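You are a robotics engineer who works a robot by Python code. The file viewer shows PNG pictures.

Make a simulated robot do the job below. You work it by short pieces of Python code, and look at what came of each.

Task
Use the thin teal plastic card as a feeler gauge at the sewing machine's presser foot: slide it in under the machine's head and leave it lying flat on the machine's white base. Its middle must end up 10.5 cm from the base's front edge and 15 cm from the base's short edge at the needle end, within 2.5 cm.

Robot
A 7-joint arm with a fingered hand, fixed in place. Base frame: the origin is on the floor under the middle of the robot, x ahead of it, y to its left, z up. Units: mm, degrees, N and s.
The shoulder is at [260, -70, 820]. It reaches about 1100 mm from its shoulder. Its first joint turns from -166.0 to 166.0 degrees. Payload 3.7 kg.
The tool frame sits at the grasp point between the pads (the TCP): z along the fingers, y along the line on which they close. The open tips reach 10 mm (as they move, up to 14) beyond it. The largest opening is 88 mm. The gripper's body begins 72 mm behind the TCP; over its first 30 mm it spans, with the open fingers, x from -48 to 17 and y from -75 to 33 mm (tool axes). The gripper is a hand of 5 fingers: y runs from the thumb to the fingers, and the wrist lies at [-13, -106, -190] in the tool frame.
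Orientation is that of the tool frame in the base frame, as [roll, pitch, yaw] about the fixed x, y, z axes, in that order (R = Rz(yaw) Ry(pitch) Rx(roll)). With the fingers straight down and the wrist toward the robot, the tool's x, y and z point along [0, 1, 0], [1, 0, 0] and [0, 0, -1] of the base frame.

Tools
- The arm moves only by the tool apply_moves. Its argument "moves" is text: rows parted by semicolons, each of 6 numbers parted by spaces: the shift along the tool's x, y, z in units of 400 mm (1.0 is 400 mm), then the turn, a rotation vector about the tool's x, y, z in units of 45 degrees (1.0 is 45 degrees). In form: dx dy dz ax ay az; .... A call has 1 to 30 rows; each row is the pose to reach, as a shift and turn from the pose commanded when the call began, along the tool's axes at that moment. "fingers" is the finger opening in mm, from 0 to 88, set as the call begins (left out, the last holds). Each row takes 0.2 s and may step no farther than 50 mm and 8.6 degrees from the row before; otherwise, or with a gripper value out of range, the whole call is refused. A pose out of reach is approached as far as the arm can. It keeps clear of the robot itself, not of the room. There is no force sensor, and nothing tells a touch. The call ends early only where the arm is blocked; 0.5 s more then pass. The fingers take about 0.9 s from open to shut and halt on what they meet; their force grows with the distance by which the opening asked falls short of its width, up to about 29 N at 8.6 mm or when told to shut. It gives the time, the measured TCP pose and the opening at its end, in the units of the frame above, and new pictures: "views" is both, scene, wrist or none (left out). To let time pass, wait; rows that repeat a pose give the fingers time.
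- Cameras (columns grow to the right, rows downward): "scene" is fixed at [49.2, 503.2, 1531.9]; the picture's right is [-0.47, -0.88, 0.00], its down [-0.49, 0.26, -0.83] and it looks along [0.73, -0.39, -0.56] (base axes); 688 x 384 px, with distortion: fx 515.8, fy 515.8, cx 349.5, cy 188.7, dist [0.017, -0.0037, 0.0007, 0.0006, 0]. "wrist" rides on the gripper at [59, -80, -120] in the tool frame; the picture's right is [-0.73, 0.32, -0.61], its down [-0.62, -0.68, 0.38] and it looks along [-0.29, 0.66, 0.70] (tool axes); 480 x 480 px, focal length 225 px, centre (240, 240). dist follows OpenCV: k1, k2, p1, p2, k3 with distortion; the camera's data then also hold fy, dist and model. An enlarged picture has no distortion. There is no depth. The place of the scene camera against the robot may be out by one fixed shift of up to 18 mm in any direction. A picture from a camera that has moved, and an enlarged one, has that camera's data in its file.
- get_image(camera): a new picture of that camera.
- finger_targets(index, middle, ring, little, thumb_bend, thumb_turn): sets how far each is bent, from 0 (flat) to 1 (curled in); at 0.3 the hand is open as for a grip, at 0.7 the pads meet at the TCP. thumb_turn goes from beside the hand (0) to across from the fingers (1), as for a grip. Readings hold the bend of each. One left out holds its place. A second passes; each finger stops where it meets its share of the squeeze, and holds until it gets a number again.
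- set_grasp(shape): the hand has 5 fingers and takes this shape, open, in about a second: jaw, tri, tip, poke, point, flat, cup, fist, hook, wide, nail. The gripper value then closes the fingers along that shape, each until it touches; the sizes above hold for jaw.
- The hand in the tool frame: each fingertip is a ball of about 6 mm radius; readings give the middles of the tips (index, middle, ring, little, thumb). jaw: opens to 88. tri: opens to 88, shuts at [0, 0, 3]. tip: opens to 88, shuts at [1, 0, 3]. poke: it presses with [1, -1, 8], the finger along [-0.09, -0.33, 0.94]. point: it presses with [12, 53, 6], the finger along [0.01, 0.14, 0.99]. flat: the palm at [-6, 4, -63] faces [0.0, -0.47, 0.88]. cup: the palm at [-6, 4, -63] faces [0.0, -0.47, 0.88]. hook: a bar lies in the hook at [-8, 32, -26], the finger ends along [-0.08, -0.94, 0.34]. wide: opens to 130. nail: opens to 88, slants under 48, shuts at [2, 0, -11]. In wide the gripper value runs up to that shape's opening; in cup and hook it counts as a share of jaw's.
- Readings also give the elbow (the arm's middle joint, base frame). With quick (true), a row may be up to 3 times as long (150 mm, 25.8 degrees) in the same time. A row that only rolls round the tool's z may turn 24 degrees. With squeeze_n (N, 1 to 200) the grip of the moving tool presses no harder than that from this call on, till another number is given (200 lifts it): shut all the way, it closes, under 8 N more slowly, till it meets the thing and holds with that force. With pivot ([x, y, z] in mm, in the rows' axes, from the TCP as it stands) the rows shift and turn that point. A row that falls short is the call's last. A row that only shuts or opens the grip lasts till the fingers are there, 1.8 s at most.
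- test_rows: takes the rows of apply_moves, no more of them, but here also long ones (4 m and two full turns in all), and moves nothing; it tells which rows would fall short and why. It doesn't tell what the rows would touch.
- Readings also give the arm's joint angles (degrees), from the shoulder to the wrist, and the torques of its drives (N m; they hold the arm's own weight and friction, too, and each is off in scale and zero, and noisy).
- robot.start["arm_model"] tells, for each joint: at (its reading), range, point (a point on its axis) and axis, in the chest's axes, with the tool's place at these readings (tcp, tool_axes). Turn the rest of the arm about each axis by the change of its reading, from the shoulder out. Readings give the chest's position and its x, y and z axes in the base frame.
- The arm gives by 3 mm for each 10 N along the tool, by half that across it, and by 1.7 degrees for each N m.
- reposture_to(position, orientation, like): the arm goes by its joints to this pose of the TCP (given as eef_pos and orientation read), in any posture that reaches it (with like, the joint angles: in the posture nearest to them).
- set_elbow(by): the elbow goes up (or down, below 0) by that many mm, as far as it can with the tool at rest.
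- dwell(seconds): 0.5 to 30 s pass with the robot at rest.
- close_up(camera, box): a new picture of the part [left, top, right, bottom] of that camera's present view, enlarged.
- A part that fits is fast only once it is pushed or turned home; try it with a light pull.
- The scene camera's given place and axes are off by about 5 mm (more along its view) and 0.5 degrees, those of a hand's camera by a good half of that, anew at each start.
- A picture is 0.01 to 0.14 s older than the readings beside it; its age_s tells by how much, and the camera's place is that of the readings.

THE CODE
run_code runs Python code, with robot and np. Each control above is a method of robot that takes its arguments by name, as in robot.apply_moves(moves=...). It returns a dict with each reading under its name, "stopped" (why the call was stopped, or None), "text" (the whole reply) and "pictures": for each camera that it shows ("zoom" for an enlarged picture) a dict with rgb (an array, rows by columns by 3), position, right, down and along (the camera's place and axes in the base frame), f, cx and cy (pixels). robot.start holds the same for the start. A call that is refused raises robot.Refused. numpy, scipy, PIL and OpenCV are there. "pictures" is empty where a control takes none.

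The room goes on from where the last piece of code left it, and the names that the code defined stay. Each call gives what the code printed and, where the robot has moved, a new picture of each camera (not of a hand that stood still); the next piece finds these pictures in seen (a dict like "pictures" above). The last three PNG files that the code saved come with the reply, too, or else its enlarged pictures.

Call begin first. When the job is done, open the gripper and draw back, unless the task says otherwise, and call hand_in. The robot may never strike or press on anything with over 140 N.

Request:
begin()

```text
The code runs in /workdir/runs/start0.
t: 0.0
eef_pos: [478.7, -117.4, 1169.4]
orientation: [179.9, 0.1, 90.0]
finger_gap: 87.6
shape: jaw
bend: [0.3, 0.3, 0.3, 0.3, 0.3, 0.97]
fingertips: [[4.3, 49.2, 2.0], [-9.2, 50.6, 3.7], [-22.8, 49.8, 0.0], [-36.2, 48.1, -16.2], [0.7, -50.2, 0.9]]
joint angles: [-0.2, -40.1, -7.9, 113.2, -0.6, 69.8, -7.5]
joint torques: [-0.31, 6.73, 1.28, -10.69, 0.36, -0.47, 0.2]
elbow: [-10.4, -77.0, 1205.0]
chest position: [261.3, -0.4, 819.5]
chest axes: [[1.0, 0.0004, -0.0005], [-0.0004, 1.0, 0.0004], [0.0005, -0.0004, 1.0]]
at 0 s; pictures: scene, wrist
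```

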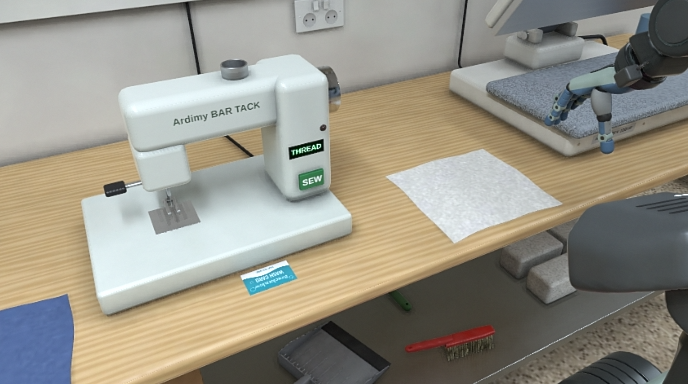

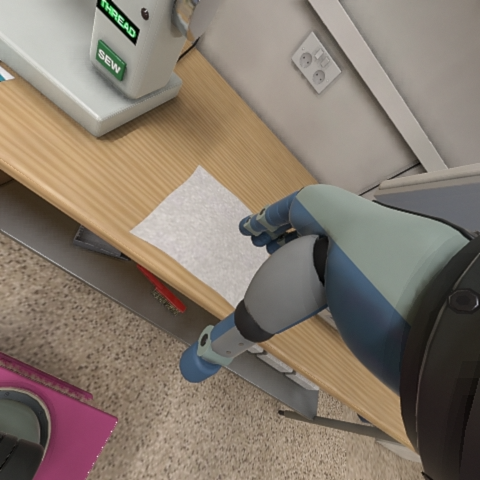

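```python
import pprint
print(robot.start.keys())
for k,v in robot.start.items():
    if k not in('pictures',): print(k, v)
for k,p in robot.start['pictures'].items():
    print(k,{a:b for a,b in p.items() if a!='rgb'})
z1=robot.close_up(camera='scene', box=[60,120,380,330])
z2=robot.close_up(camera='scene', box=[210,235,330,315])
z3=robot.close_up(camera='scene', box=[100,150,240,250])
print({a:b for a,b in z1['pictures']['zoom'].items() if a!='rgb'}, z1['pictures']['zoom']['rgb'].shape)
```

```text
dict_keys(['stopped', 'text', 't', 'eef_pos', 'orientation', 'finger_gap', 'shape', 'bend', 'fingertips', 'joint angles', 'joint torques', 'elbow', 'chest position', 'chest axes', 'pictures', 'arm_model'])
stopped None
text t: 0.0
eef_pos: [478.7, -117.4, 1169.4]
orientation: [179.9, 0.1, 90.0]
finger_gap: 87.6
shape: jaw
bend: [0.3, 0.3, 0.3, 0.3, 0.3, 0.97]
fingertips: [[4.3, 49.2, 2.0], [-9.2, 50.6, 3.7], [-22.8, 49.8, 0.0], [-36.2, 48.1, -16.2], [0.7, -50.2, 0.9]]
joint angles: [-0.2, -40.1, -7.9, 113.2, -0.6, 69.8, -7.5]
joint torques: [-0.31, 6.73, 1.28, -10.69, 0.36, -0.47, 0.2]
elbow: [-10.4, -77.0, 1205.0]
chest position: [261.3, -0.4, 819.5]
chest axes: [[1.0, 0.0004, -0.0005], [-0.0004, 1.0, 0.0004], [0.0005, -0.0004, 1.0]]
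t 0.0
eef_pos [478.7, -117.4, 1169.4]
orientation [179.9, 0.1, 90.0]
finger_gap 87.6
shape jaw
bend [0.3, 0.3, 0.3, 0.3, 0.3, 0.97]
fingertips [[4.3, 49.2, 2.0], [-9.2, 50.6, 3.7], [-22.8, 49.8, 0.0], [-36.2, 48.1, -16.2], [0.7, -50.2, 0.9]]
joint angles [-0.2, -40.1, -7.9, 113.2, -0.6, 69.8, -7.5]
joint torques [-0.31, 6.73, 1.28, -10.69, 0.36, -0.47, 0.2]
elbow [-10.4, -77.0, 1205.0]
chest position [261.3, -0.4, 819.5]
chest axes [[1.0, 0.0004, -0.0005], [-0.0004, 1.0, 0.0004], [0.0005, -0.0004, 1.0]]
arm_model {'at': [-0.21, -40.11, -7.88, 113.23, -0.56, 69.84, -7.5], 'range': [[-164.0, 164.0], [-84.0, 118.0], [-147.0, 147.0], [2.0, 147.0], [-164.0, 164.0], [-115.0, 115.0], [-172.0, 172.0]], 'point': [[-0.3, -69.7, -159.5], [-0.4, -69.7, 0.5], [-90.6, -70.0, 107.5], [-269.4, -76.3, 383.8], [-155.8, -94.8, 461.5], [111.5, -129.2, 541.7], [153.7, -129.2, 485.9]], 'axis': [[0.0005, -0.0004, -1.0], [-0.0037, 1.0, -0.0004], [-0.6446, -0.0021, 0.7645], [0.1012, 0.991, 0.088], [0.9506, -0.1224, 0.2853], [0.104, 0.9915, 0.0786], [0.6022, 0.0001, -0.7983]], 'slides': [False, False, False, False, False, False, False], 'tcp': [217.5, -116.6, 352.0], 'tool_axes': [[-0.0002, 1.0, 0.0], [1.0, 0.0002, 0.0005], [0.0005, 0.0, -1.0]]}
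scene {'position': array([  49.2,  503.2, 1531.9]), 'right': array([-0.4691, -0.8832,  0.    ]), 'down': array([-0.4909,  0.2607, -0.8313]), 'along': array([ 0.7342, -0.3899, -0.5558]), 'f': 515.8, 'cx': 349.5, 'cy': 188.7, 'fy': 515.8, 'dist': array([ 0.017 , -0.0037,  0.0007,  0.0006,  0.    ]), 'model': 'radial', 'age_s': 0.093}
wrist {'position': array([ 398.4,  -58.4, 1289.6]), 'right': array([ 0.3233, -0.7254,  0.6078]), 'down': array([-0.6812, -0.6242, -0.3826]), 'along': array([ 0.6568, -0.2904, -0.6959]), 'f': 225.0, 'cx': 240.0, 'cy': 240.0, 'age_s': 0.019}
{'position': array([  49.2,  503.2, 1531.9]), 'right': array([-0.4691, -0.8832,  0.    ]), 'down': array([-0.4909,  0.2607, -0.8313]), 'along': array([ 0.7342, -0.3899, -0.5558]), 'f': 940.4, 'cx': 578.9, 'cy': 125.1, 'age_s': 0.093} (382, 688, 3)
at 0 s; pictures: 002_zoom.png, 003_zoom.png, 004_zoom.png
```

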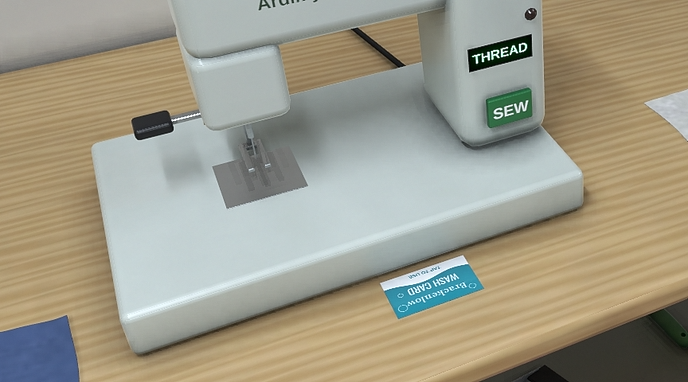

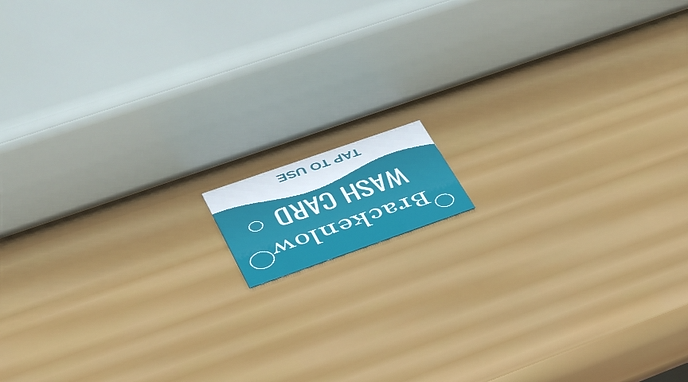

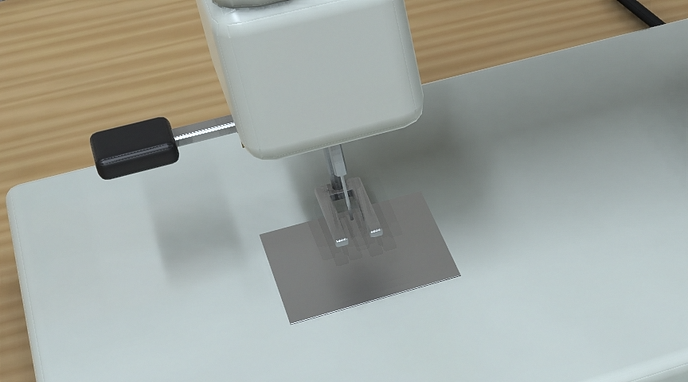

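```python
import cv2, numpy as np
from PIL import Image
from scipy.spatial.transform import Rotation as Rot
np.set_printoptions(precision=1, suppress=True, linewidth=150)
def ray(p,u,v):
    x=(u-p['cx'])/p['f']; y=(v-p['cy'])/p.get('fy',p['f'])
    if 'dist' in p and p['dist'] is not None:
        K=np.array([[p['f'],0,p['cx']],[0,p.get('fy',p['f']),p['cy']],[0,0,1]])
        x,y=cv2.undistortPoints(np.array([[[u,v]]],float),K,np.array(p['dist'],float))[0,0]
    d=np.array(p['right'])*x+np.array(p['down'])*y+np.array(p['along'])
    return np.array(p['position'],float), d/np.linalg.norm(d)
def onz(p,u,v,z):
    o,d=ray(p,u,v); return o+d*(z-o[2])/d[2]
def proj(p,P):
    q=np.array(P,float)-p['position']
    x,y,z=q@p['right'],q@p['down'],q@p['along']
    x/=z;y/=z
    if 'dist' in p and p['dist'] is not None:
        k1,k2,p1,p2,k3=p['dist']; r2=x*x+y*y; c=1+k1*r2+k2*r2*r2+k3*r2**3
        x,y=x*c+2*p1*x*y+p2*(r2+2*x*x), y*c+p1*(r2+2*y*y)+2*p2*x*y
    return np.array([p['cx']+p['f']*x,p['cy']+p.get('fy',p['f'])*y])
def tri(*obs):
    A=np.zeros((3,3));b=np.zeros(3);rs=[]
    for p,u,v in obs:
        o,d=ray(p,u,v);M=np.eye(3)-np.outer(d,d);A+=M;b+=M@o;rs.append((o,M))
    P=np.linalg.solve(A,b)
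    return P,[round(float(np.linalg.norm(M@(P-o))),1) for o,M in rs]
S0=robot.start['pictures']['scene'];W0=robot.start['pictures']['wrist']
print(tri((S0,387,176),(W0,200,165)))
print(tri((S0,454,243),(W0,130,232)))
print(tri((S0,485,149),(W0,200,165)))
print(tri((S0,387,176),(W0,130,232)))
print(tri((S0,352,232),(W0,98,137)))
print(tri((S0,312,181),(W0,111,61)))
Image.fromarray(W0['rgb']).resize((1200,1200),Image.LANCZOS).save('w.png')
Image.fromarray(S0['rgb']).resize((1376,768),Image.LANCZOS).save('s.png')
```

```text
(array([872.7, -31.5, 907.2]), [4.5, 4.5])
(array([610.5, -21.8, 907.4]), [7.5, 7.5])
(array([ 607.9,  -46.6, 1113.2]), [3.8, 3.8])
(array([ 639. ,   25.2, 1000.2]), [93.6, 93.6])
(array([726.8, 134.7, 910.3]), [6.0, 6.0])
(array([ 796.4,  184.7, 1003.7]), [3.9, 3.9])
at 0 s; pictures: w.png, s.png
```

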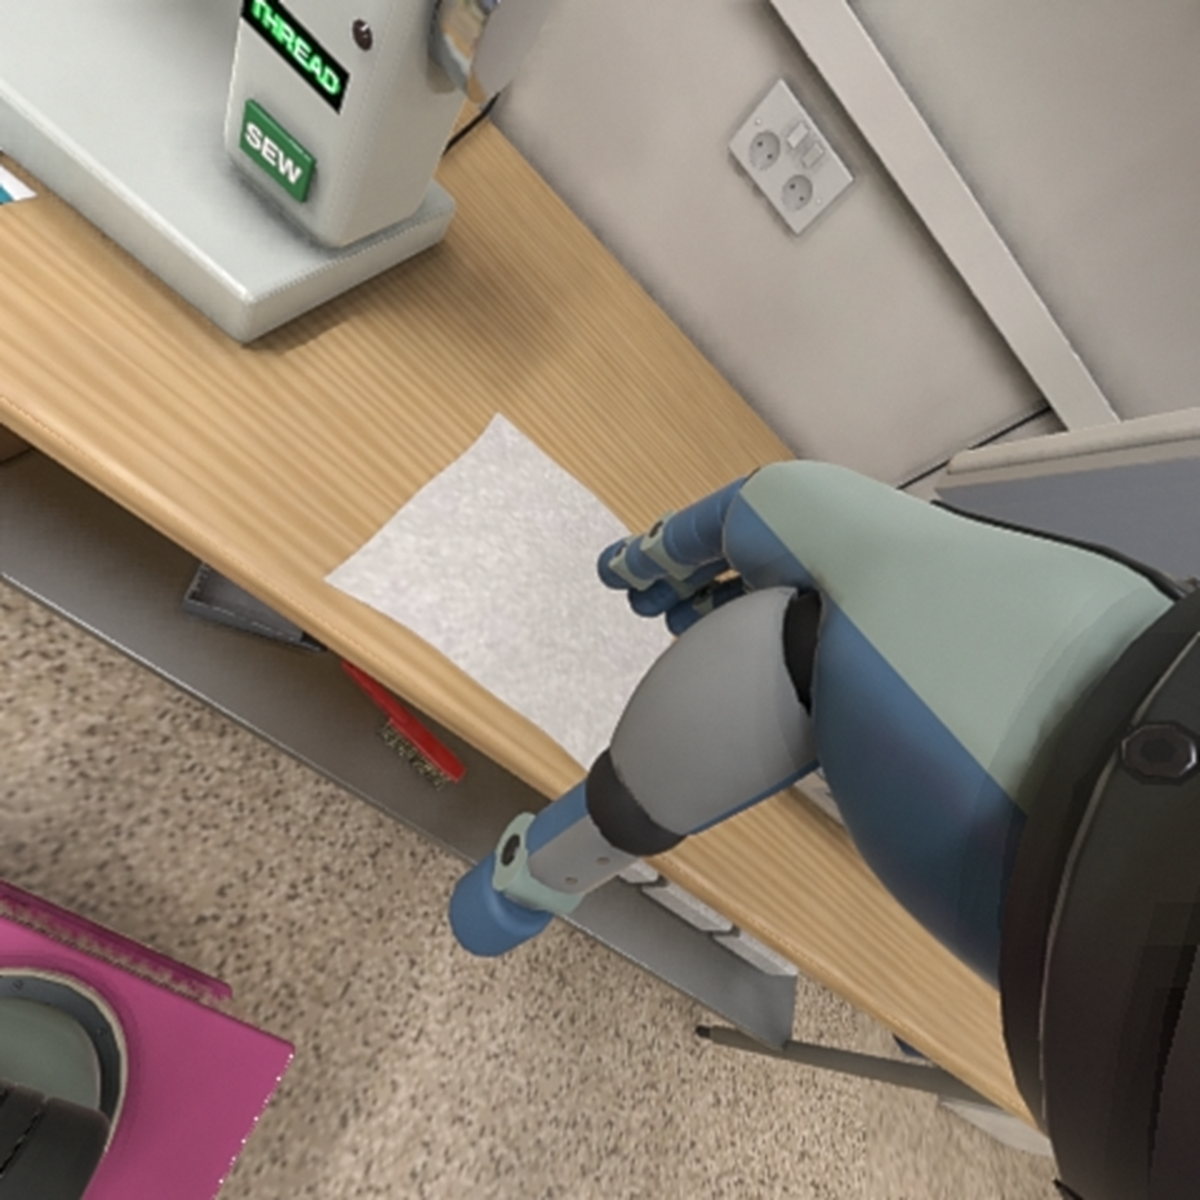

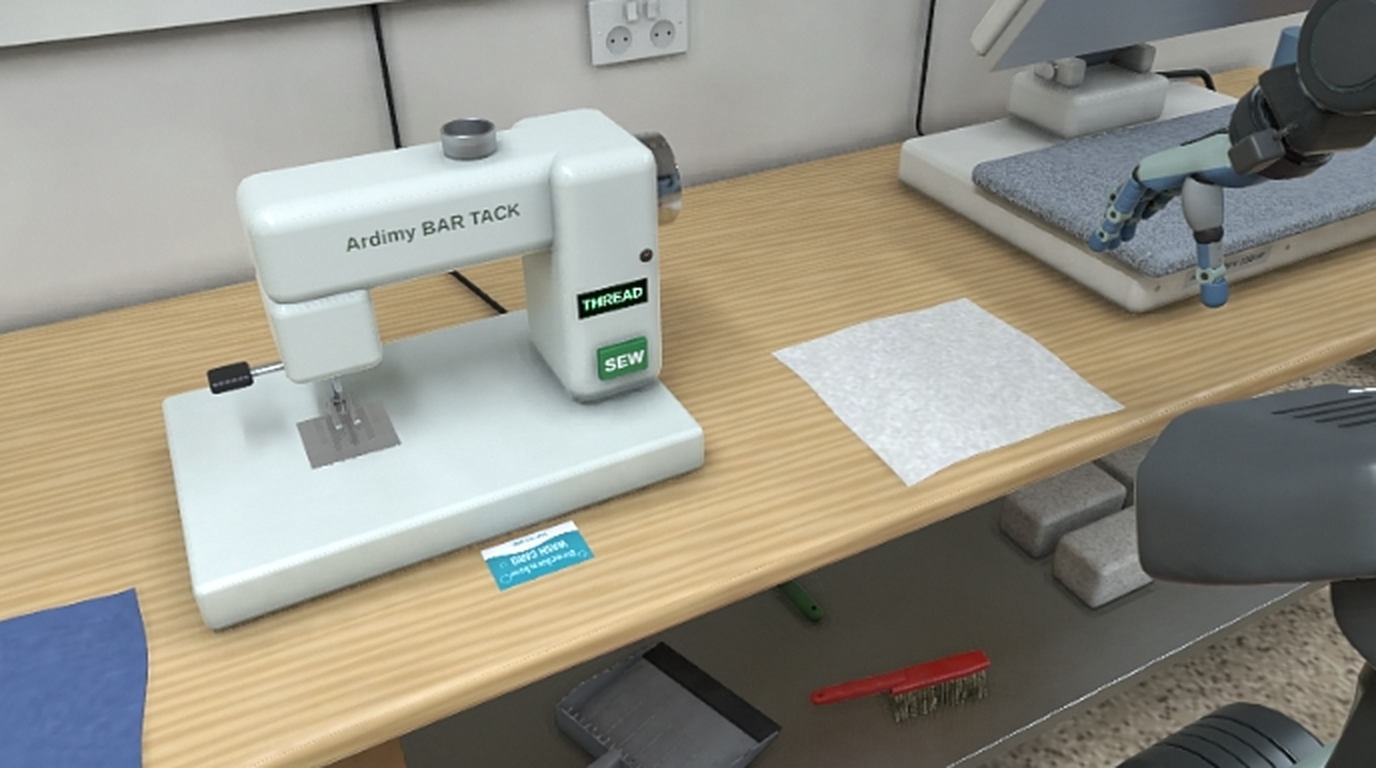

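```python
Z1=z1['pictures']['zoom'];Z2=z2['pictures']['zoom'];Z3=z3['pictures']['zoom']
for zt in (900,907,914):
    c=[onz(Z2,*uv,zt) for uv in [(202,194),(419,120),(475,208),(250,288)]]
    print(zt,c,[round(np.linalg.norm(c[i]-c[(i+1)%4]),1) for i in range(4)])
zt=907
print('base bottom',onz(Z1,137,354,zt),onz(Z1,583,206,zt))
for zb in (940,945,950):
  print(zb,'base top',[onz(Z1,*uv,zb) for uv in [(122,322),(583,173),(92,145)]])
  print('plate',[onz(Z3,*uv,zb) for uv in [(260,234),(421,194),(461,276),(290,323)]])
print('table edge',[onz(S0,*uv,zt) for uv in [(130,366),(300,314),(550,220)]])
print('robot tips', proj(S0,[478.7-50.2,-117.4+0.7,1169.4-0.9])*2, proj(S0,[478.7+49.2,-117.4+4.3,1169.4-2])*2)
```

```text
900 [array([731.2, 358.6, 900. ]), array([731.6, 272.7, 900. ]), array([677.3, 272.7, 900. ]), array([677.3, 358.6, 900. ])] [np.float64(85.9), np.float64(54.3), np.float64(85.8), np.float64(53.9)]
907 [array([723.7, 360.2, 907. ]), array([724. , 275.2, 907. ]), array([670.3, 275.3, 907. ]), array([670.4, 360.2, 907. ])] [np.float64(85.0), np.float64(53.7), np.float64(84.9), np.float64(53.3)]
914 [array([716.1, 361.8, 914. ]), array([716.4, 277.8, 914. ]), array([663.4, 277.8, 914. ]), array([663.4, 361.8, 914. ])] [np.float64(84.0), np.float64(53.1), np.float64(83.9), np.float64(52.7)]
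base bottom [737.6 576.2 907. ] [736.5 133.3 907. ]
940 base top [array([746.1, 579.3, 940. ]), array([749. , 126.7, 940. ]), array([1047.1,  578.5,  940. ])]
plate [array([944.5, 468.9, 940. ]), array([941.6, 388.3, 940. ]), array([862. , 387.9, 940. ]), array([863.6, 469.4, 940. ])]
945 base top [array([740.2, 578.6, 945. ]), array([743.1, 129.9, 945. ]), array([1038.7,  577.8,  945. ])]
plate [array([936.9, 469.2, 945. ]), array([934.1, 389.3, 945. ]), array([855.1, 388.9, 945. ]), array([856.7, 469.7, 945. ])]
950 base top [array([734.3, 578. , 950. ]), array([737.1, 133.1, 950. ]), array([1030.2,  577.2,  950. ])]
plate [array([929.4, 469.5, 950. ]), array([926.5, 390.2, 950. ]), array([848.2, 389.9, 950. ]), array([849.9, 470. , 950. ])]
table edge [array([618.4, 557.9, 907. ]), array([593.8, 303.6, 907. ]), array([ 588.3, -235.5,  907. ])]
robot tips [1229.6  312. ] [1115.7  256.8]
at 0 s; pictures: none, as the robot has not moved
```

```python
def Rof(o): return Rot.from_euler('xyz',o,degrees=True).as_matrix()
def eul(R): return Rot.from_matrix(R).as_euler('xyz',degrees=True)
R0=np.array([[0,1,0],[1,0,0],[0,0,-1]],float).T
st={'P':np.array(robot.start['eef_pos'],float),'R':Rof(robot.start['orientation']),'last':robot.start}
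def rows_to(wps,step=40,astep=7):
    P0,Rr0=st['P'],st['R'];rows=[];Pa,Ra=P0,Rr0
    for Pb,Rb in wps:
        Pb=np.array(Pb,float)
        rv=Rot.from_matrix(Ra.T@Rb).as_rotvec()
        n=max(1,int(np.ceil(np.linalg.norm(Pb-Pa)/step-1e-9)),int(np.ceil(np.degrees(np.linalg.norm(rv))/astep-1e-9)))
        for i in range(1,n+1):
            P=Pa+(Pb-Pa)*i/n;R=Ra@Rot.from_rotvec(rv*i/n).as_matrix()
            rows.append((np.r_[Rr0.T@(P-P0)/400,np.degrees(Rot.from_matrix(Rr0.T@R).as_rotvec())/45],P,R))
        Pa,Ra=Pb,Rb
    return rows
def fmt(rows): return '; '.join(' '.join('%.5f'%x for x in r[0]) for r in rows)
def show(r):
    print('t',r['t'],'pos',r['eef_pos'],'ori',r['orientation'],'gap',r['finger_gap'],'stopped',r['stopped'],'| cmd',st['P'],eul(st['R']))
    print('   q',r['joint angles'],'tau',r['joint torques'],'elbow',r['elbow'])
def go(P=None,R=None,step=40,astep=7,hold=0,wps=None,quiet=False,**kw):
    if wps is None: wps=[(st['P'] if P is None else P, st['R'] if R is None else R)]
    rows=rows_to(wps,step,astep)
    rows+= [rows[-1]]*hold
    assert len(rows)<=30,len(rows)
    r=robot.apply_moves(moves=fmt(rows),**kw)
    st['last']=r
    if r['stopped']:
        print('STOPPED',r['text']); st['P']=np.array(r['eef_pos'],float);st['R']=Rof(r['orientation'])
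    else:
        st['P'],st['R']=rows[-1][1],rows[-1][2]
    if not quiet: show(r)
    return r
def test(wps):
    P0,Rr0=st['P'],st['R']
    rows=[(np.r_[Rr0.T@(np.array(P)-P0)/400,np.degrees(Rot.from_matrix(Rr0.T@R).as_rotvec())/45],) for P,R in wps]
    r=robot.test_rows(moves=fmt(rows));print(r['text']);return r
def save(p,name,scale=2):
    im=Image.fromarray(p['rgb']);im.resize((int(im.width*scale),int(im.height*scale)),Image.LANCZOS).save(name)
test([([600,100,1170],R0),([620,330,1130],R0)])
```

```text
every row is in reach
fingertips at the last pose, as now bent (base frame): [[668.0, 336.0, 1131.0], [669.0, 322.0, 1130.0], [669.0, 308.0, 1132.0], [667.0, 295.0, 1148.0], [569.0, 331.0, 1132.0]]
at 0 s; pictures: scene, wrist
```

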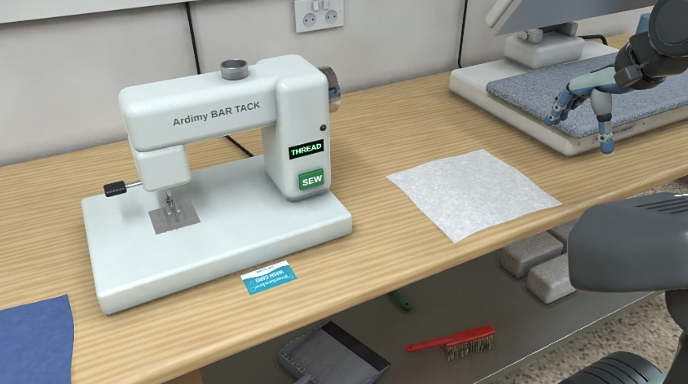

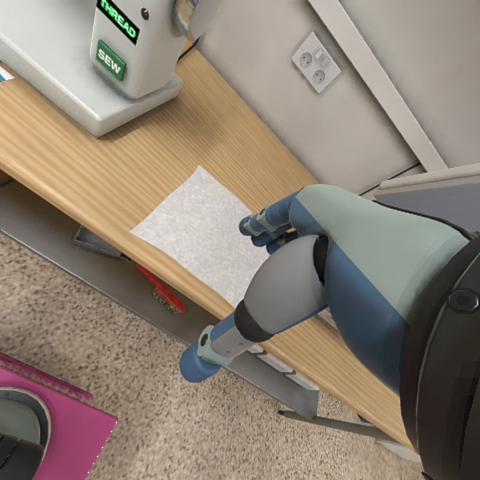

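```python
r=go(wps=[([600,100,1170],R0),([620,250,1110],R0)],hold=2,views='both')
A=r['pictures'];save(A['wrist'],'w.png',2.5);save(A['scene'],'s.png',2)
```

```text
t 3.6 pos [618.5, 249.2, 1111.1] ori [-180.0, 0.0, 90.0] gap 87.6 stopped None | cmd [ 620.  250. 1110.] [180.   0.  90.]
   q [13.5, -13.7, 51.6, 101.2, -14.1, 58.9, 44.3] tau [-0.53, -1.93, -2.3, -11.48, -0.13, -0.23, 0.19] elbow [182.4, -20.5, 1282.0]
at 4 s; pictures: scene, wrist, w.png, s.png
```

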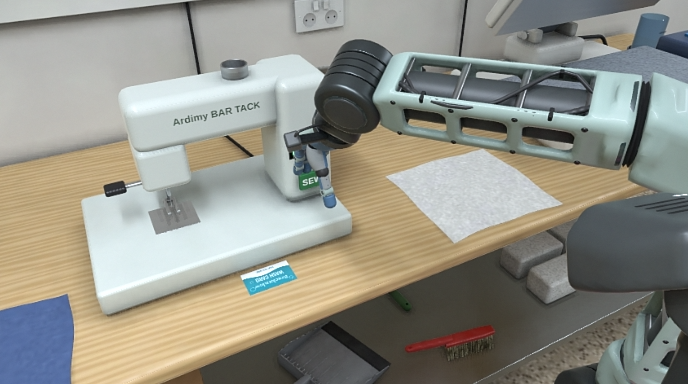

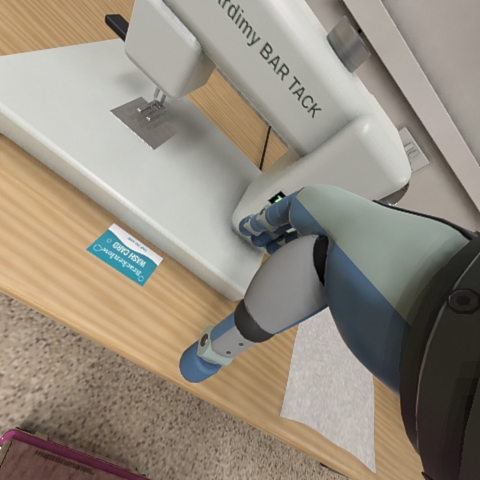

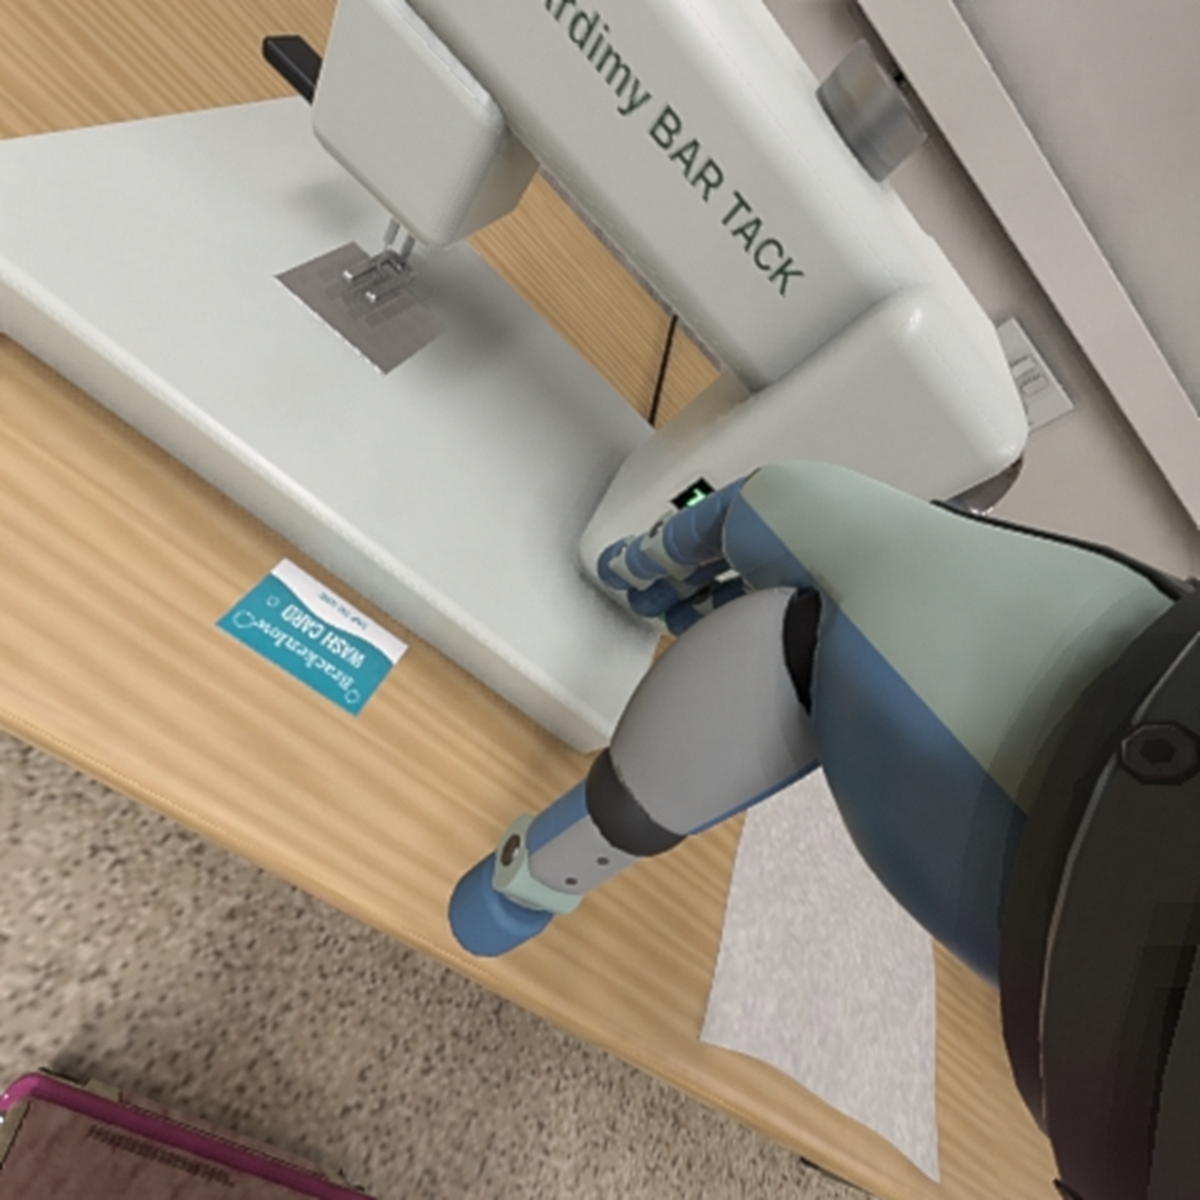

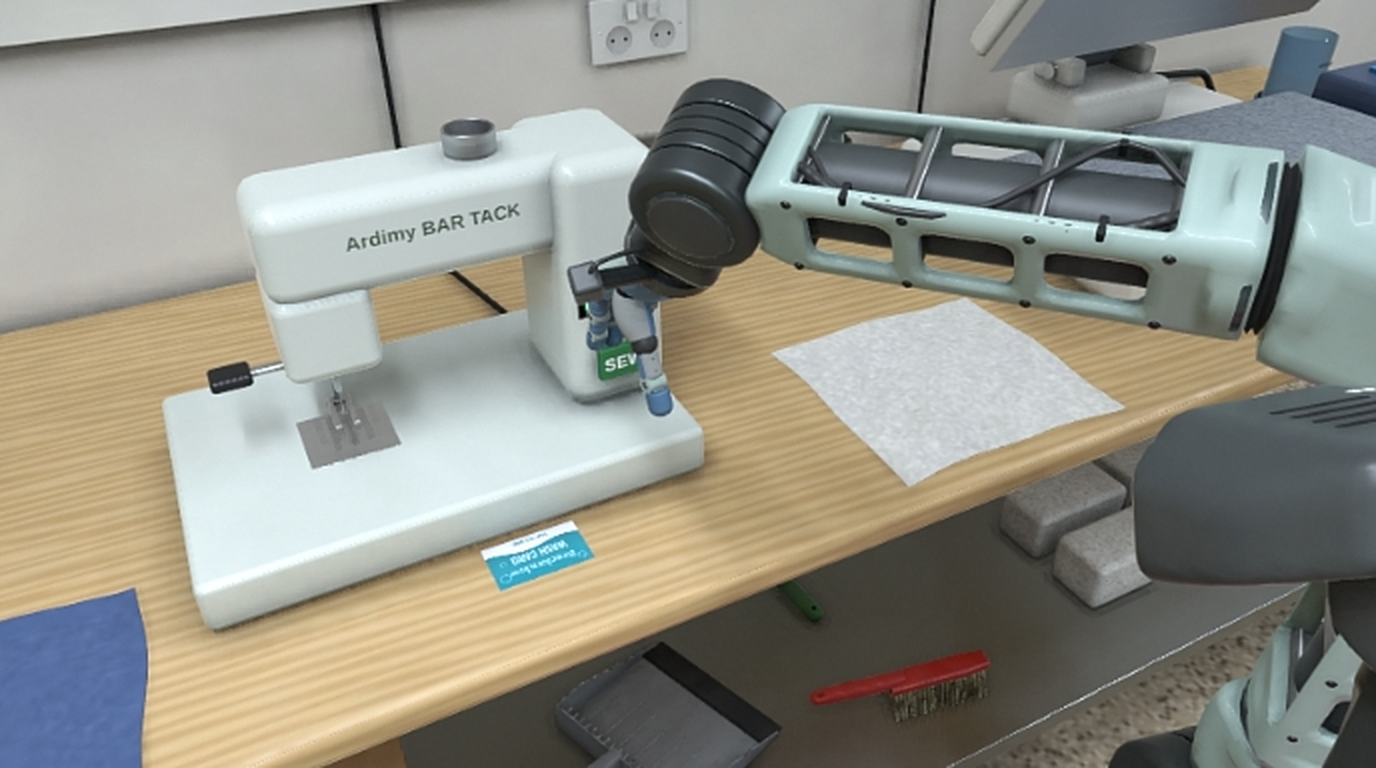

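```python
Ac=robot.close_up(camera='wrist',box=[60,190,200,330])['pictures']['zoom']
Ap=robot.close_up(camera='wrist',box=[80,30,220,170])['pictures']['zoom']
r=go(wps=[([640,420,1080],R0),([650,420,1010],R0)],hold=3,views='both')
B=r['pictures'];save(B['wrist'],'w.png',2.5);save(Ac,'Ac.png',2);save(Ap,'Ap.png',2);print(Ac['rgb'].shape)
```

```text
t 5.7 pos [651.7, 420.5, 1013.5] ori [-180.0, 0.1, 90.0] gap 87.6 stopped None | cmd [ 650.  420. 1010.] [180.   0.  90.]
   q [-11.2, 22.6, 64.6, 91.5, -58.4, 74.1, 87.1] tau [-0.19, -19.05, 4.66, -10.57, -0.28, 0.06, 0.17] elbow [442.3, 4.4, 1240.9]
(480, 480, 3)
at 6 s; pictures: scene, wrist, w.png, Ac.png, Ap.png
```

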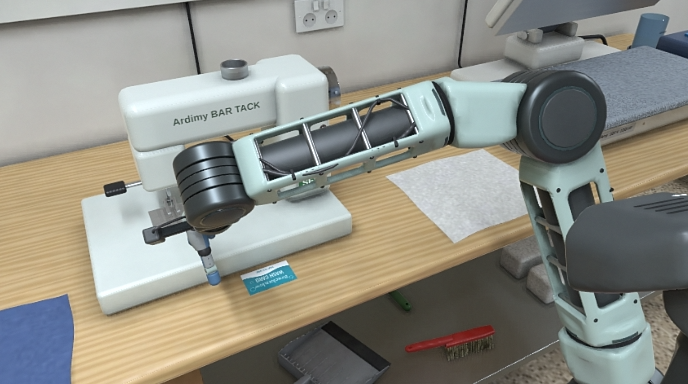

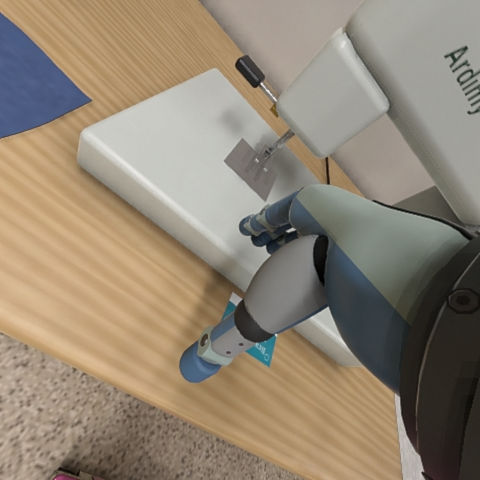

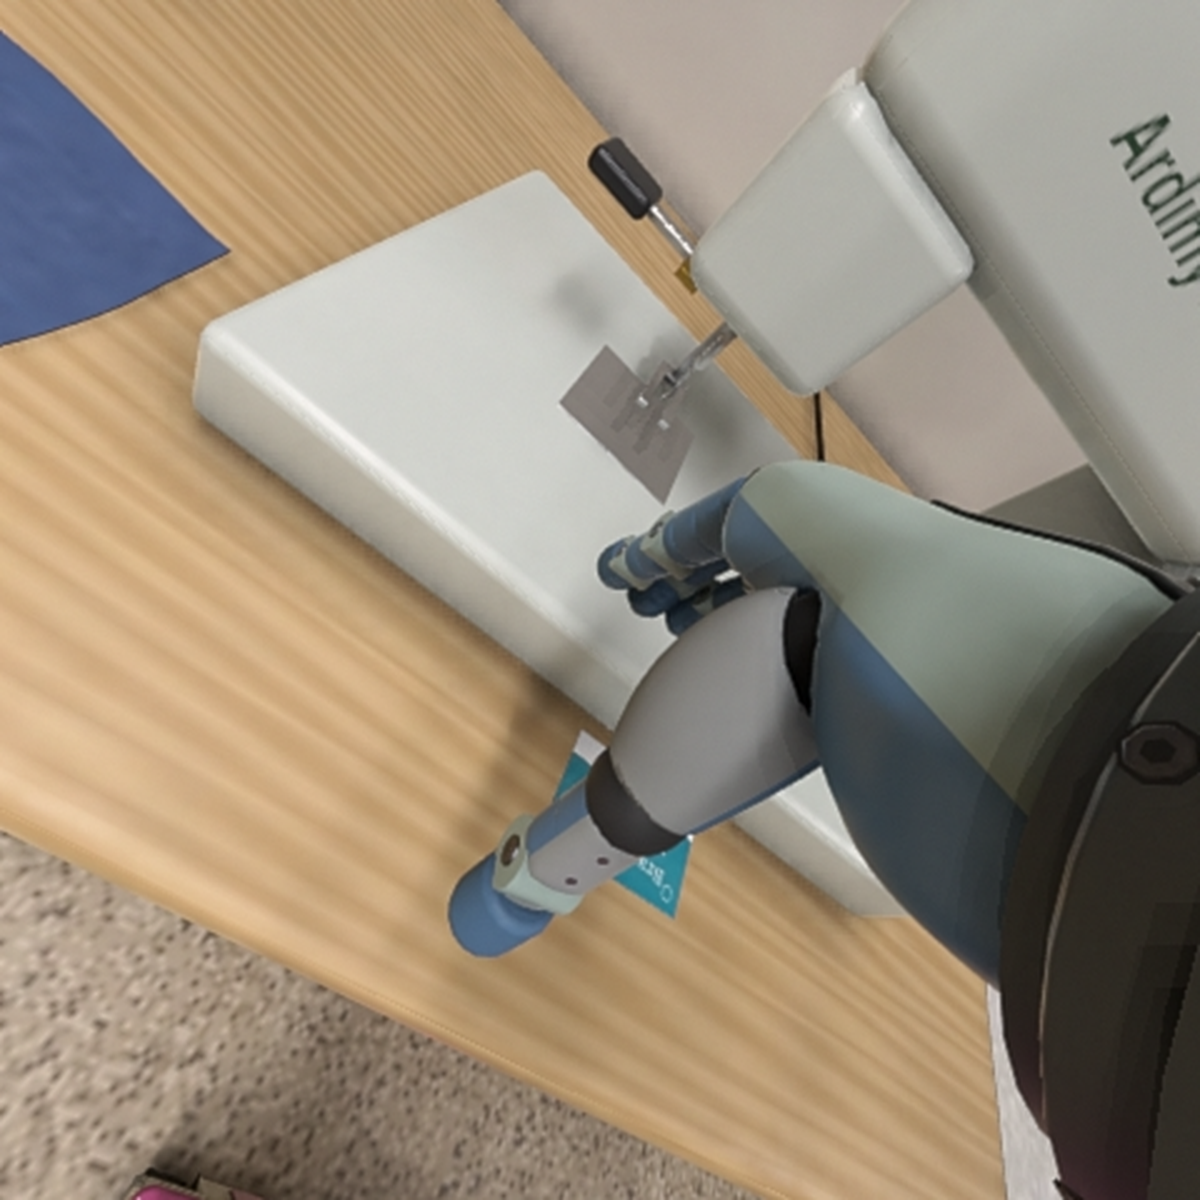

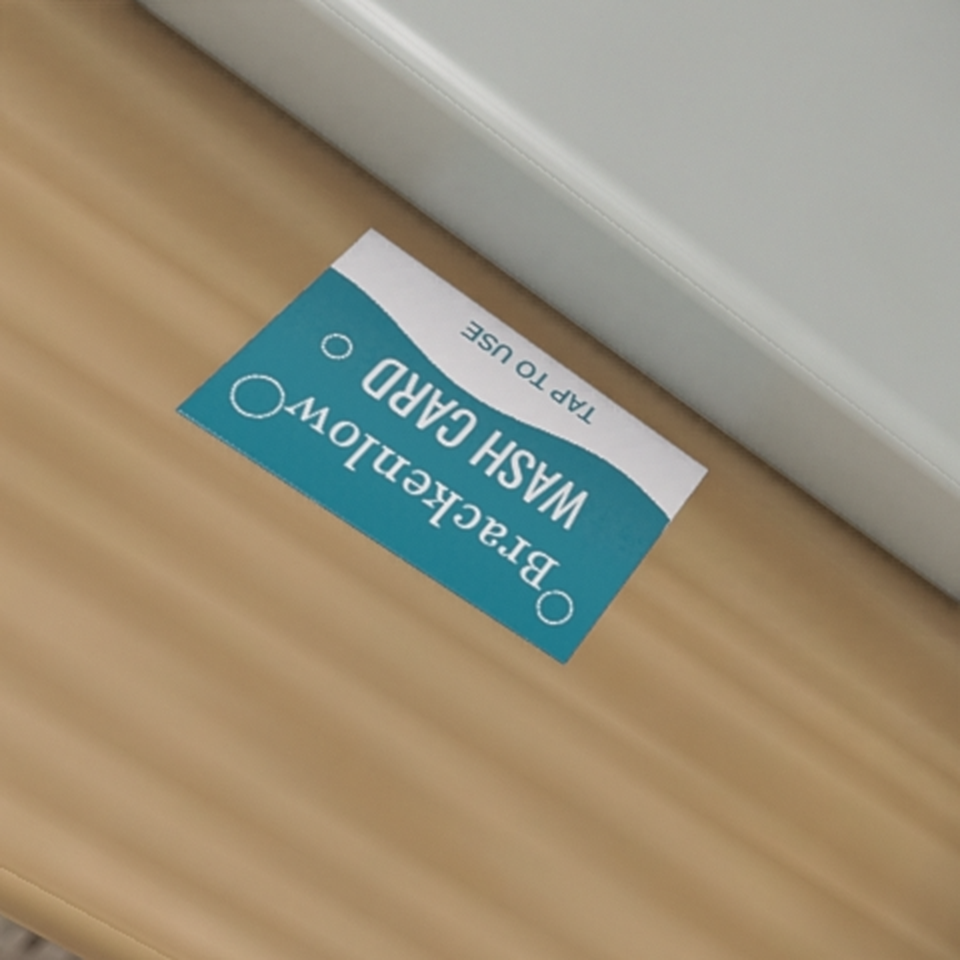

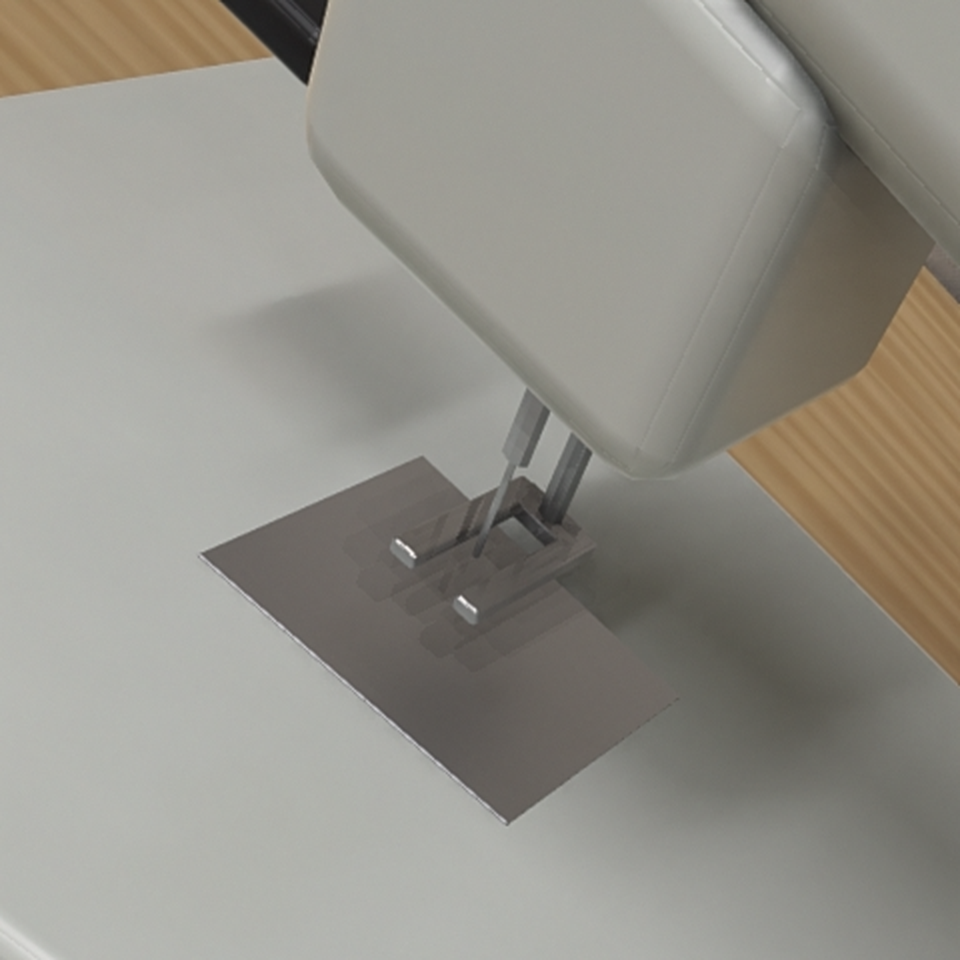

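```python
Bw=robot.get_image(camera='wrist');show(Bw);Bw=Bw['pictures']['wrist']
Bp=robot.close_up(camera='wrist',box=[210,90,340,220])['pictures']['zoom']
Bc=robot.close_up(camera='wrist',box=[190,260,310,380])['pictures']['zoom']
Bk=robot.close_up(camera='wrist',box=[60,50,240,230])['pictures']['zoom']
save(Bp,'Bp.png',2);save(Bc,'Bc.png',2);save(Bk,'Bk.png',2)
```

```text
Traceback (most recent call last):
  File "code7", line 1, in <module>
    Bw=robot.get_image(camera='wrist');show(Bw);Bw=Bw['pictures']['wrist']
                                       ~~~~^^^^
  File "code4", line 19, in show
    print('t',r['t'],'pos',r['eef_pos'],'ori',r['orientation'],'gap',r['finger_gap'],'stopped',r['stopped'],'| cmd',st['P'],eul(st['R']))
              ~^^^^^
KeyError: 't'
at 6 s; pictures: none, as the robot has not moved
```

```python
Bw=robot.get_image(camera='wrist')['pictures']['wrist']
Bp=robot.close_up(camera='wrist',box=[210,90,340,220])['pictures']['zoom']
Bc=robot.close_up(camera='wrist',box=[190,260,310,380])['pictures']['zoom']
Bk=robot.close_up(camera='wrist',box=[60,50,240,230])['pictures']['zoom']
save(Bp,'Bp.png',2);save(Bc,'Bc.png',2);save(Bk,'Bk.png',2)
print(Bw['position'],B['wrist']['position'],Bp['position'],Ac['position'],A['wrist']['position'])
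```

```text
[ 573.   478.7 1134.3] [ 573.   478.7 1134.3] [ 573.   478.7 1134.3] [ 539.   308.1 1232.6] [ 539.   308.1 1232.6]
at 6 s; pictures: Bp.png, Bc.png, Bk.png
```

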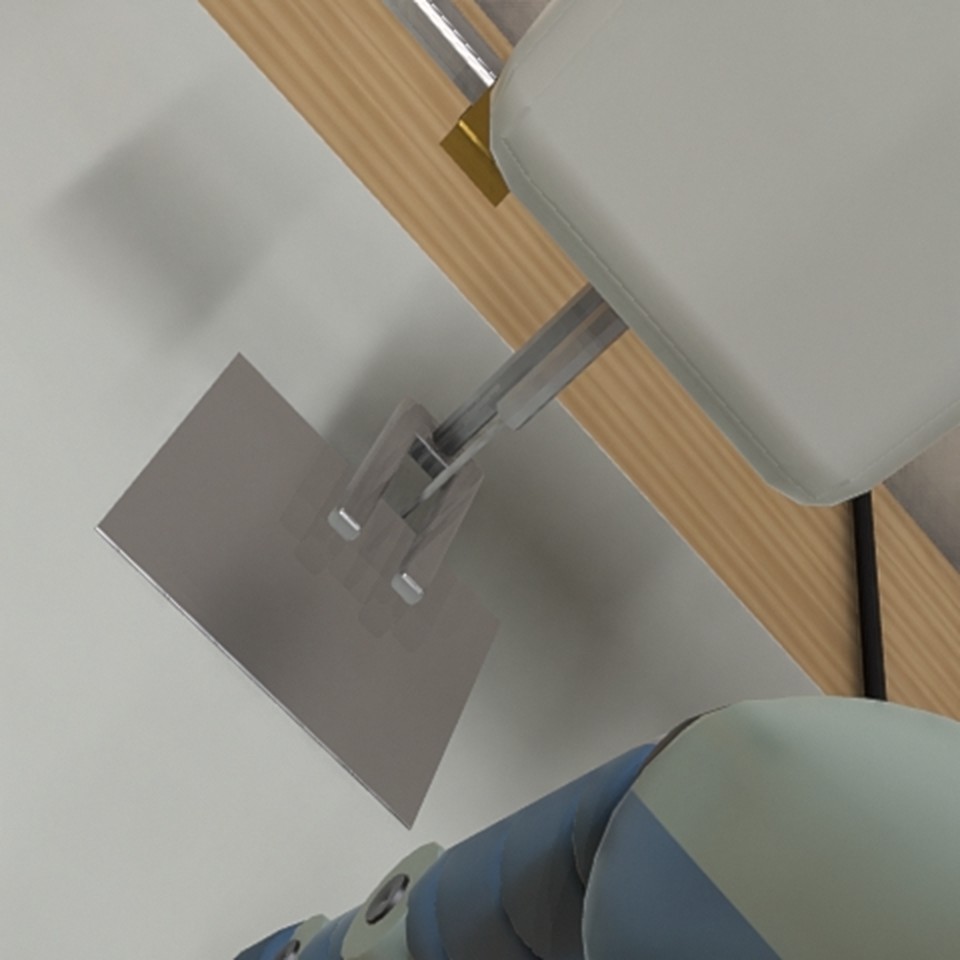

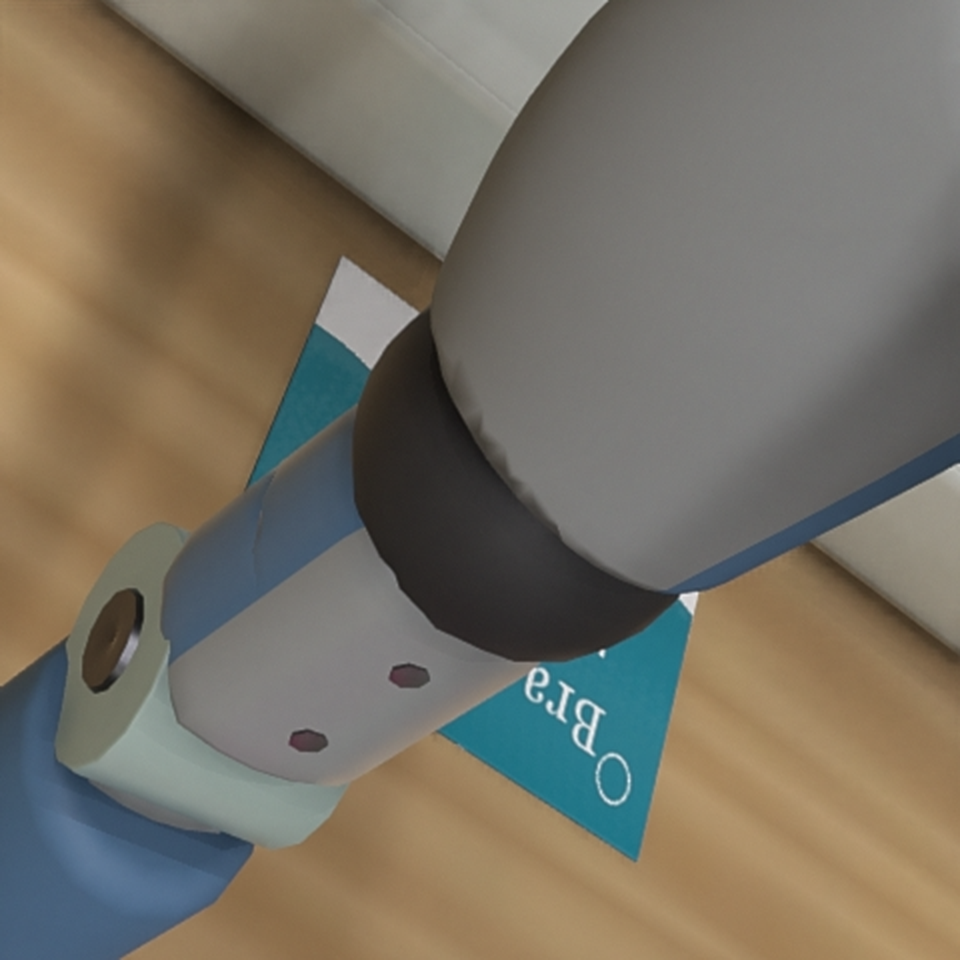

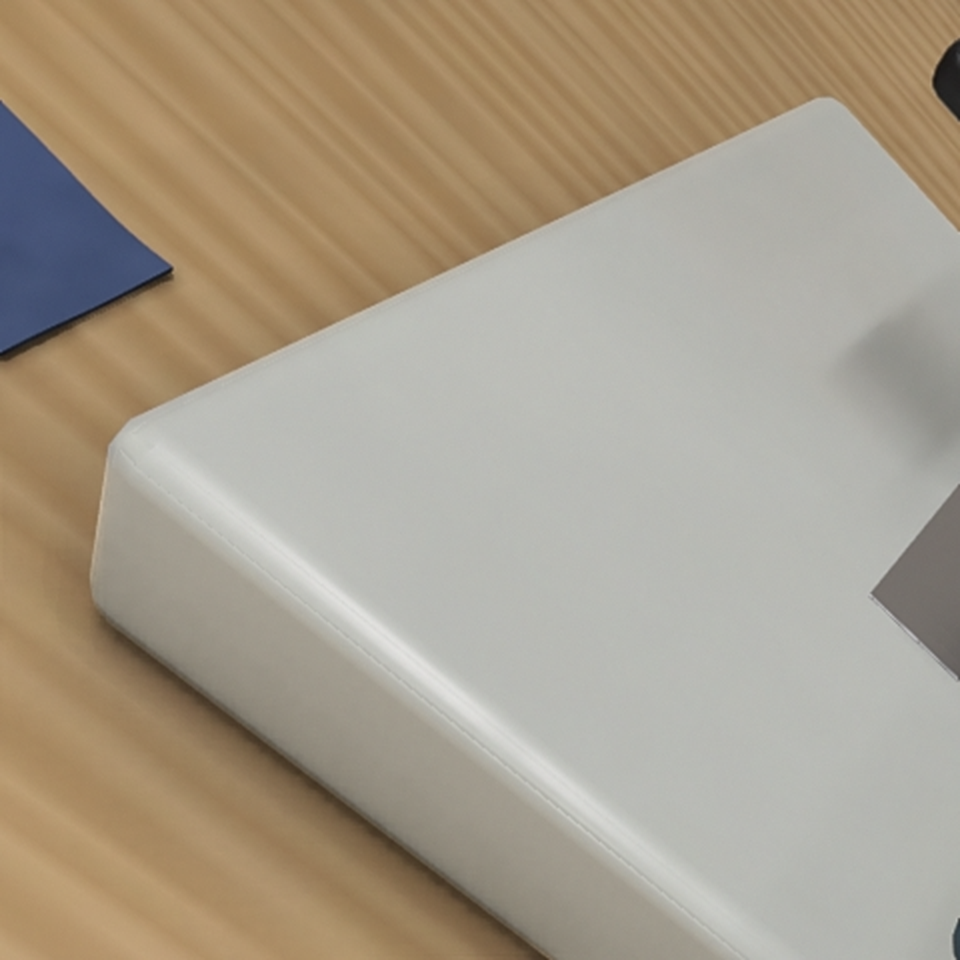

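```python
def o2(p,u,v,s=2): return (p,(u+.5)/s-.5,(v+.5)/s-.5)
pts={
'card FL(far,left)':[o2(Ac,371,228),o2(Bc,343,256),(Z2,202,194)],
'card NR':[o2(Ac,566,664),o2(Bc,637,861),(Z2,475,208)],
'plate NL':[o2(Ap,198,555),o2(Bp,96,527),(Z3,290,323)],
'plate NR':[o2(Ap,508,824),o2(Bp,410,828),(Z3,461,276)],
'plate FL':[o2(Ap,422,456),o2(Bp,240,352),(Z3,260,234)],
'plate FR':[o2(Ap,679,699),o2(Bp,502,622),(Z3,421,194)],
'toeL':[o2(Ap,404,548),o2(Bp,346,520),(Z3,342,241)],
'toeR':[o2(Ap,467,605),o2(Bp,408,584),(Z3,376,231)],
'needle tip':[o2(Ap,476,557),o2(Bp,404,518),(Z3,352,220)],
'head corner':[o2(Ap,640,452),o2(Bp,815,480),(Z3,414,114)],
}
for k,o in pts.items():
    P,e=tri(*o[:2]);P3,e3=tri(*o)
    oo,d=ray(*o[2]); off=(P-oo)-d*((P-oo)@d)
    print(k,P,e,'| 3:',P3,e3,'off',off)
for zt in (895,900,905):
    c=[onz(*o2(Ac,*uv),zt) for uv in [(371,228),(708,470),(566,664),(176,410)]]
    print(zt,c,[round(np.linalg.norm(c[i]-c[(i+1)%4]),1) for i in range(4)])
```

```text
card FL(far,left) [710.7 362.3 905.6] [1.0, 1.0] | 3: [708.1 363.2 914.9] [3.8, 3.5, 4.8] off [-6.6  0.8 -7.3]
card NR [658.  276.  904.9] [0.9, 0.9] | 3: [656.7 279.3 914.3] [3.8, 3.6, 4.5] off [-7.4 -1.1 -7. ]
plate NL [826.1 473.8 956. ] [0.9, 0.9] | 3: [823.3 472.1 962.1] [3.4, 3.3, 5.9] off [-5.3  3.1 -7.4]
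plate NR [827.7 394.4 955.5] [0.8, 0.8] | 3: [826.8 393.8 959.5] [3.0, 2.6, 5.1] off [-4.3  2.2 -6.3]
plate FL [905.  474.  956.7] [0.8, 0.8] | 3: [903.4 472.3 960.9] [3.0, 3.0, 5.6] off [-4.2  3.7 -6.6]
plate FR [906.  394.5 956.5] [1.1, 1.1] | 3: [906.6 393.8 958.4] [3.0, 1.5, 4.2] off [-3.1  2.  -5.1]
toeL [842.4 442.7 982.7] [0.6, 0.6] | 3: [841.6 441.3 986.4] [2.9, 2.9, 5.5] off [-4.2  3.4 -6.6]
toeR [843.1 426.8 982.3] [0.6, 0.6] | 3: [842.7 425.6 985.8] [3.0, 2.9, 5.6] off [-4.3  3.2 -6.8]
needle tip [855.8 433.9 983.8] [0.6, 0.6] | 3: [856.3 433.1 986.5] [3.0, 2.4, 5.2] off [-4.1  2.2 -6.4]
head corner [ 824.6  402.3 1052. ] [0.2, 0.2] | 3: [ 826.5  401.  1053.5] [2.8, 2.0, 4.7] off [-3.   3.4 -5.7]
895 [array([715.2, 363.9, 895. ]), array([715.8, 275.6, 895. ]), array([660.6, 275.1, 895. ]), array([659.9, 363.3, 895. ])] [np.float64(88.3), np.float64(55.2), np.float64(88.3), np.float64(55.3)]
900 [array([712.6, 363.1, 900. ]), array([713.2, 276.1, 900. ]), array([658.8, 275.6, 900. ]), array([658.1, 362.5, 900. ])] [np.float64(87.0), np.float64(54.4), np.float64(87.0), np.float64(54.5)]
905 [array([710. , 362.3, 905. ]), array([710.6, 276.5, 905. ]), array([657., 276., 905.]), array([656.3, 361.7, 905. ])] [np.float64(85.7), np.float64(53.6), np.float64(85.7), np.float64(53.6)]
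at 6 s; pictures: none, as the robot has not moved
```

```python
def ortho(p,z,x0,x1,y0,y1,s=3,grid=20):
    # top-down view: image up=+x, image left=+y
    ys=np.arange(y1,y0,-1/s);xs=np.arange(x1,x0,-1/s)
    Y,X=np.meshgrid(ys,xs);Q=np.stack([X,Y,np.full_like(X,z)],-1)-p['position']
    x=Q@p['right'];y=Q@p['down'];w=Q@p['along'];x/=w;y/=w
    if 'dist' in p and p['dist'] is not None:
        k1,k2,p1,p2,k3=p['dist']; r2=x*x+y*y; c=1+k1*r2+k2*r2*r2
        x,y=x*c+2*p1*x*y+p2*(r2+2*x*x), y*c+p1*(r2+2*y*y)+2*p2*x*y
    u=(p['cx']+p['f']*x).astype('f4');v=(p['cy']+p.get('fy',p['f'])*y).astype('f4');u[w<0]=-10
    im=cv2.remap(p['rgb'],u,v,cv2.INTER_CUBIC).copy()
    if grid:
        for gx in range(int(np.ceil(x0/grid)*grid),int(x1),grid):
            r=int(round((x1-gx)*s));ov=im.copy();cv2.line(ov,(0,r),(im.shape[1],r),(255,0,0),1);im=cv2.addWeighted(ov,.35,im,.65,0);cv2.putText(im,str(gx),(2,r-2),0,.4,(255,0,0),1)
        for gy in range(int(np.ceil(y0/grid)*grid),int(y1),grid):
            c=int(round((y1-gy)*s));ov=im.copy();cv2.line(ov,(c,0),(c,im.shape[0]),(0,0,255),1);im=cv2.addWeighted(ov,.35,im,.65,0);cv2.putText(im,str(gy),(c+2,12),0,.4,(0,0,255),1)
    return im
Image.fromarray(ortho(Bw,905,540,760,200,620)).save('oB.png')
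Image.fromarray(ortho(A['wrist'],905,540,760,200,620)).save('oA.png')
Image.fromarray(ortho(Bk,955,690,930,380,620,4)).save('oK.png')
```

```text
at 6 s; pictures: oB.png, oA.png, oK.png
```

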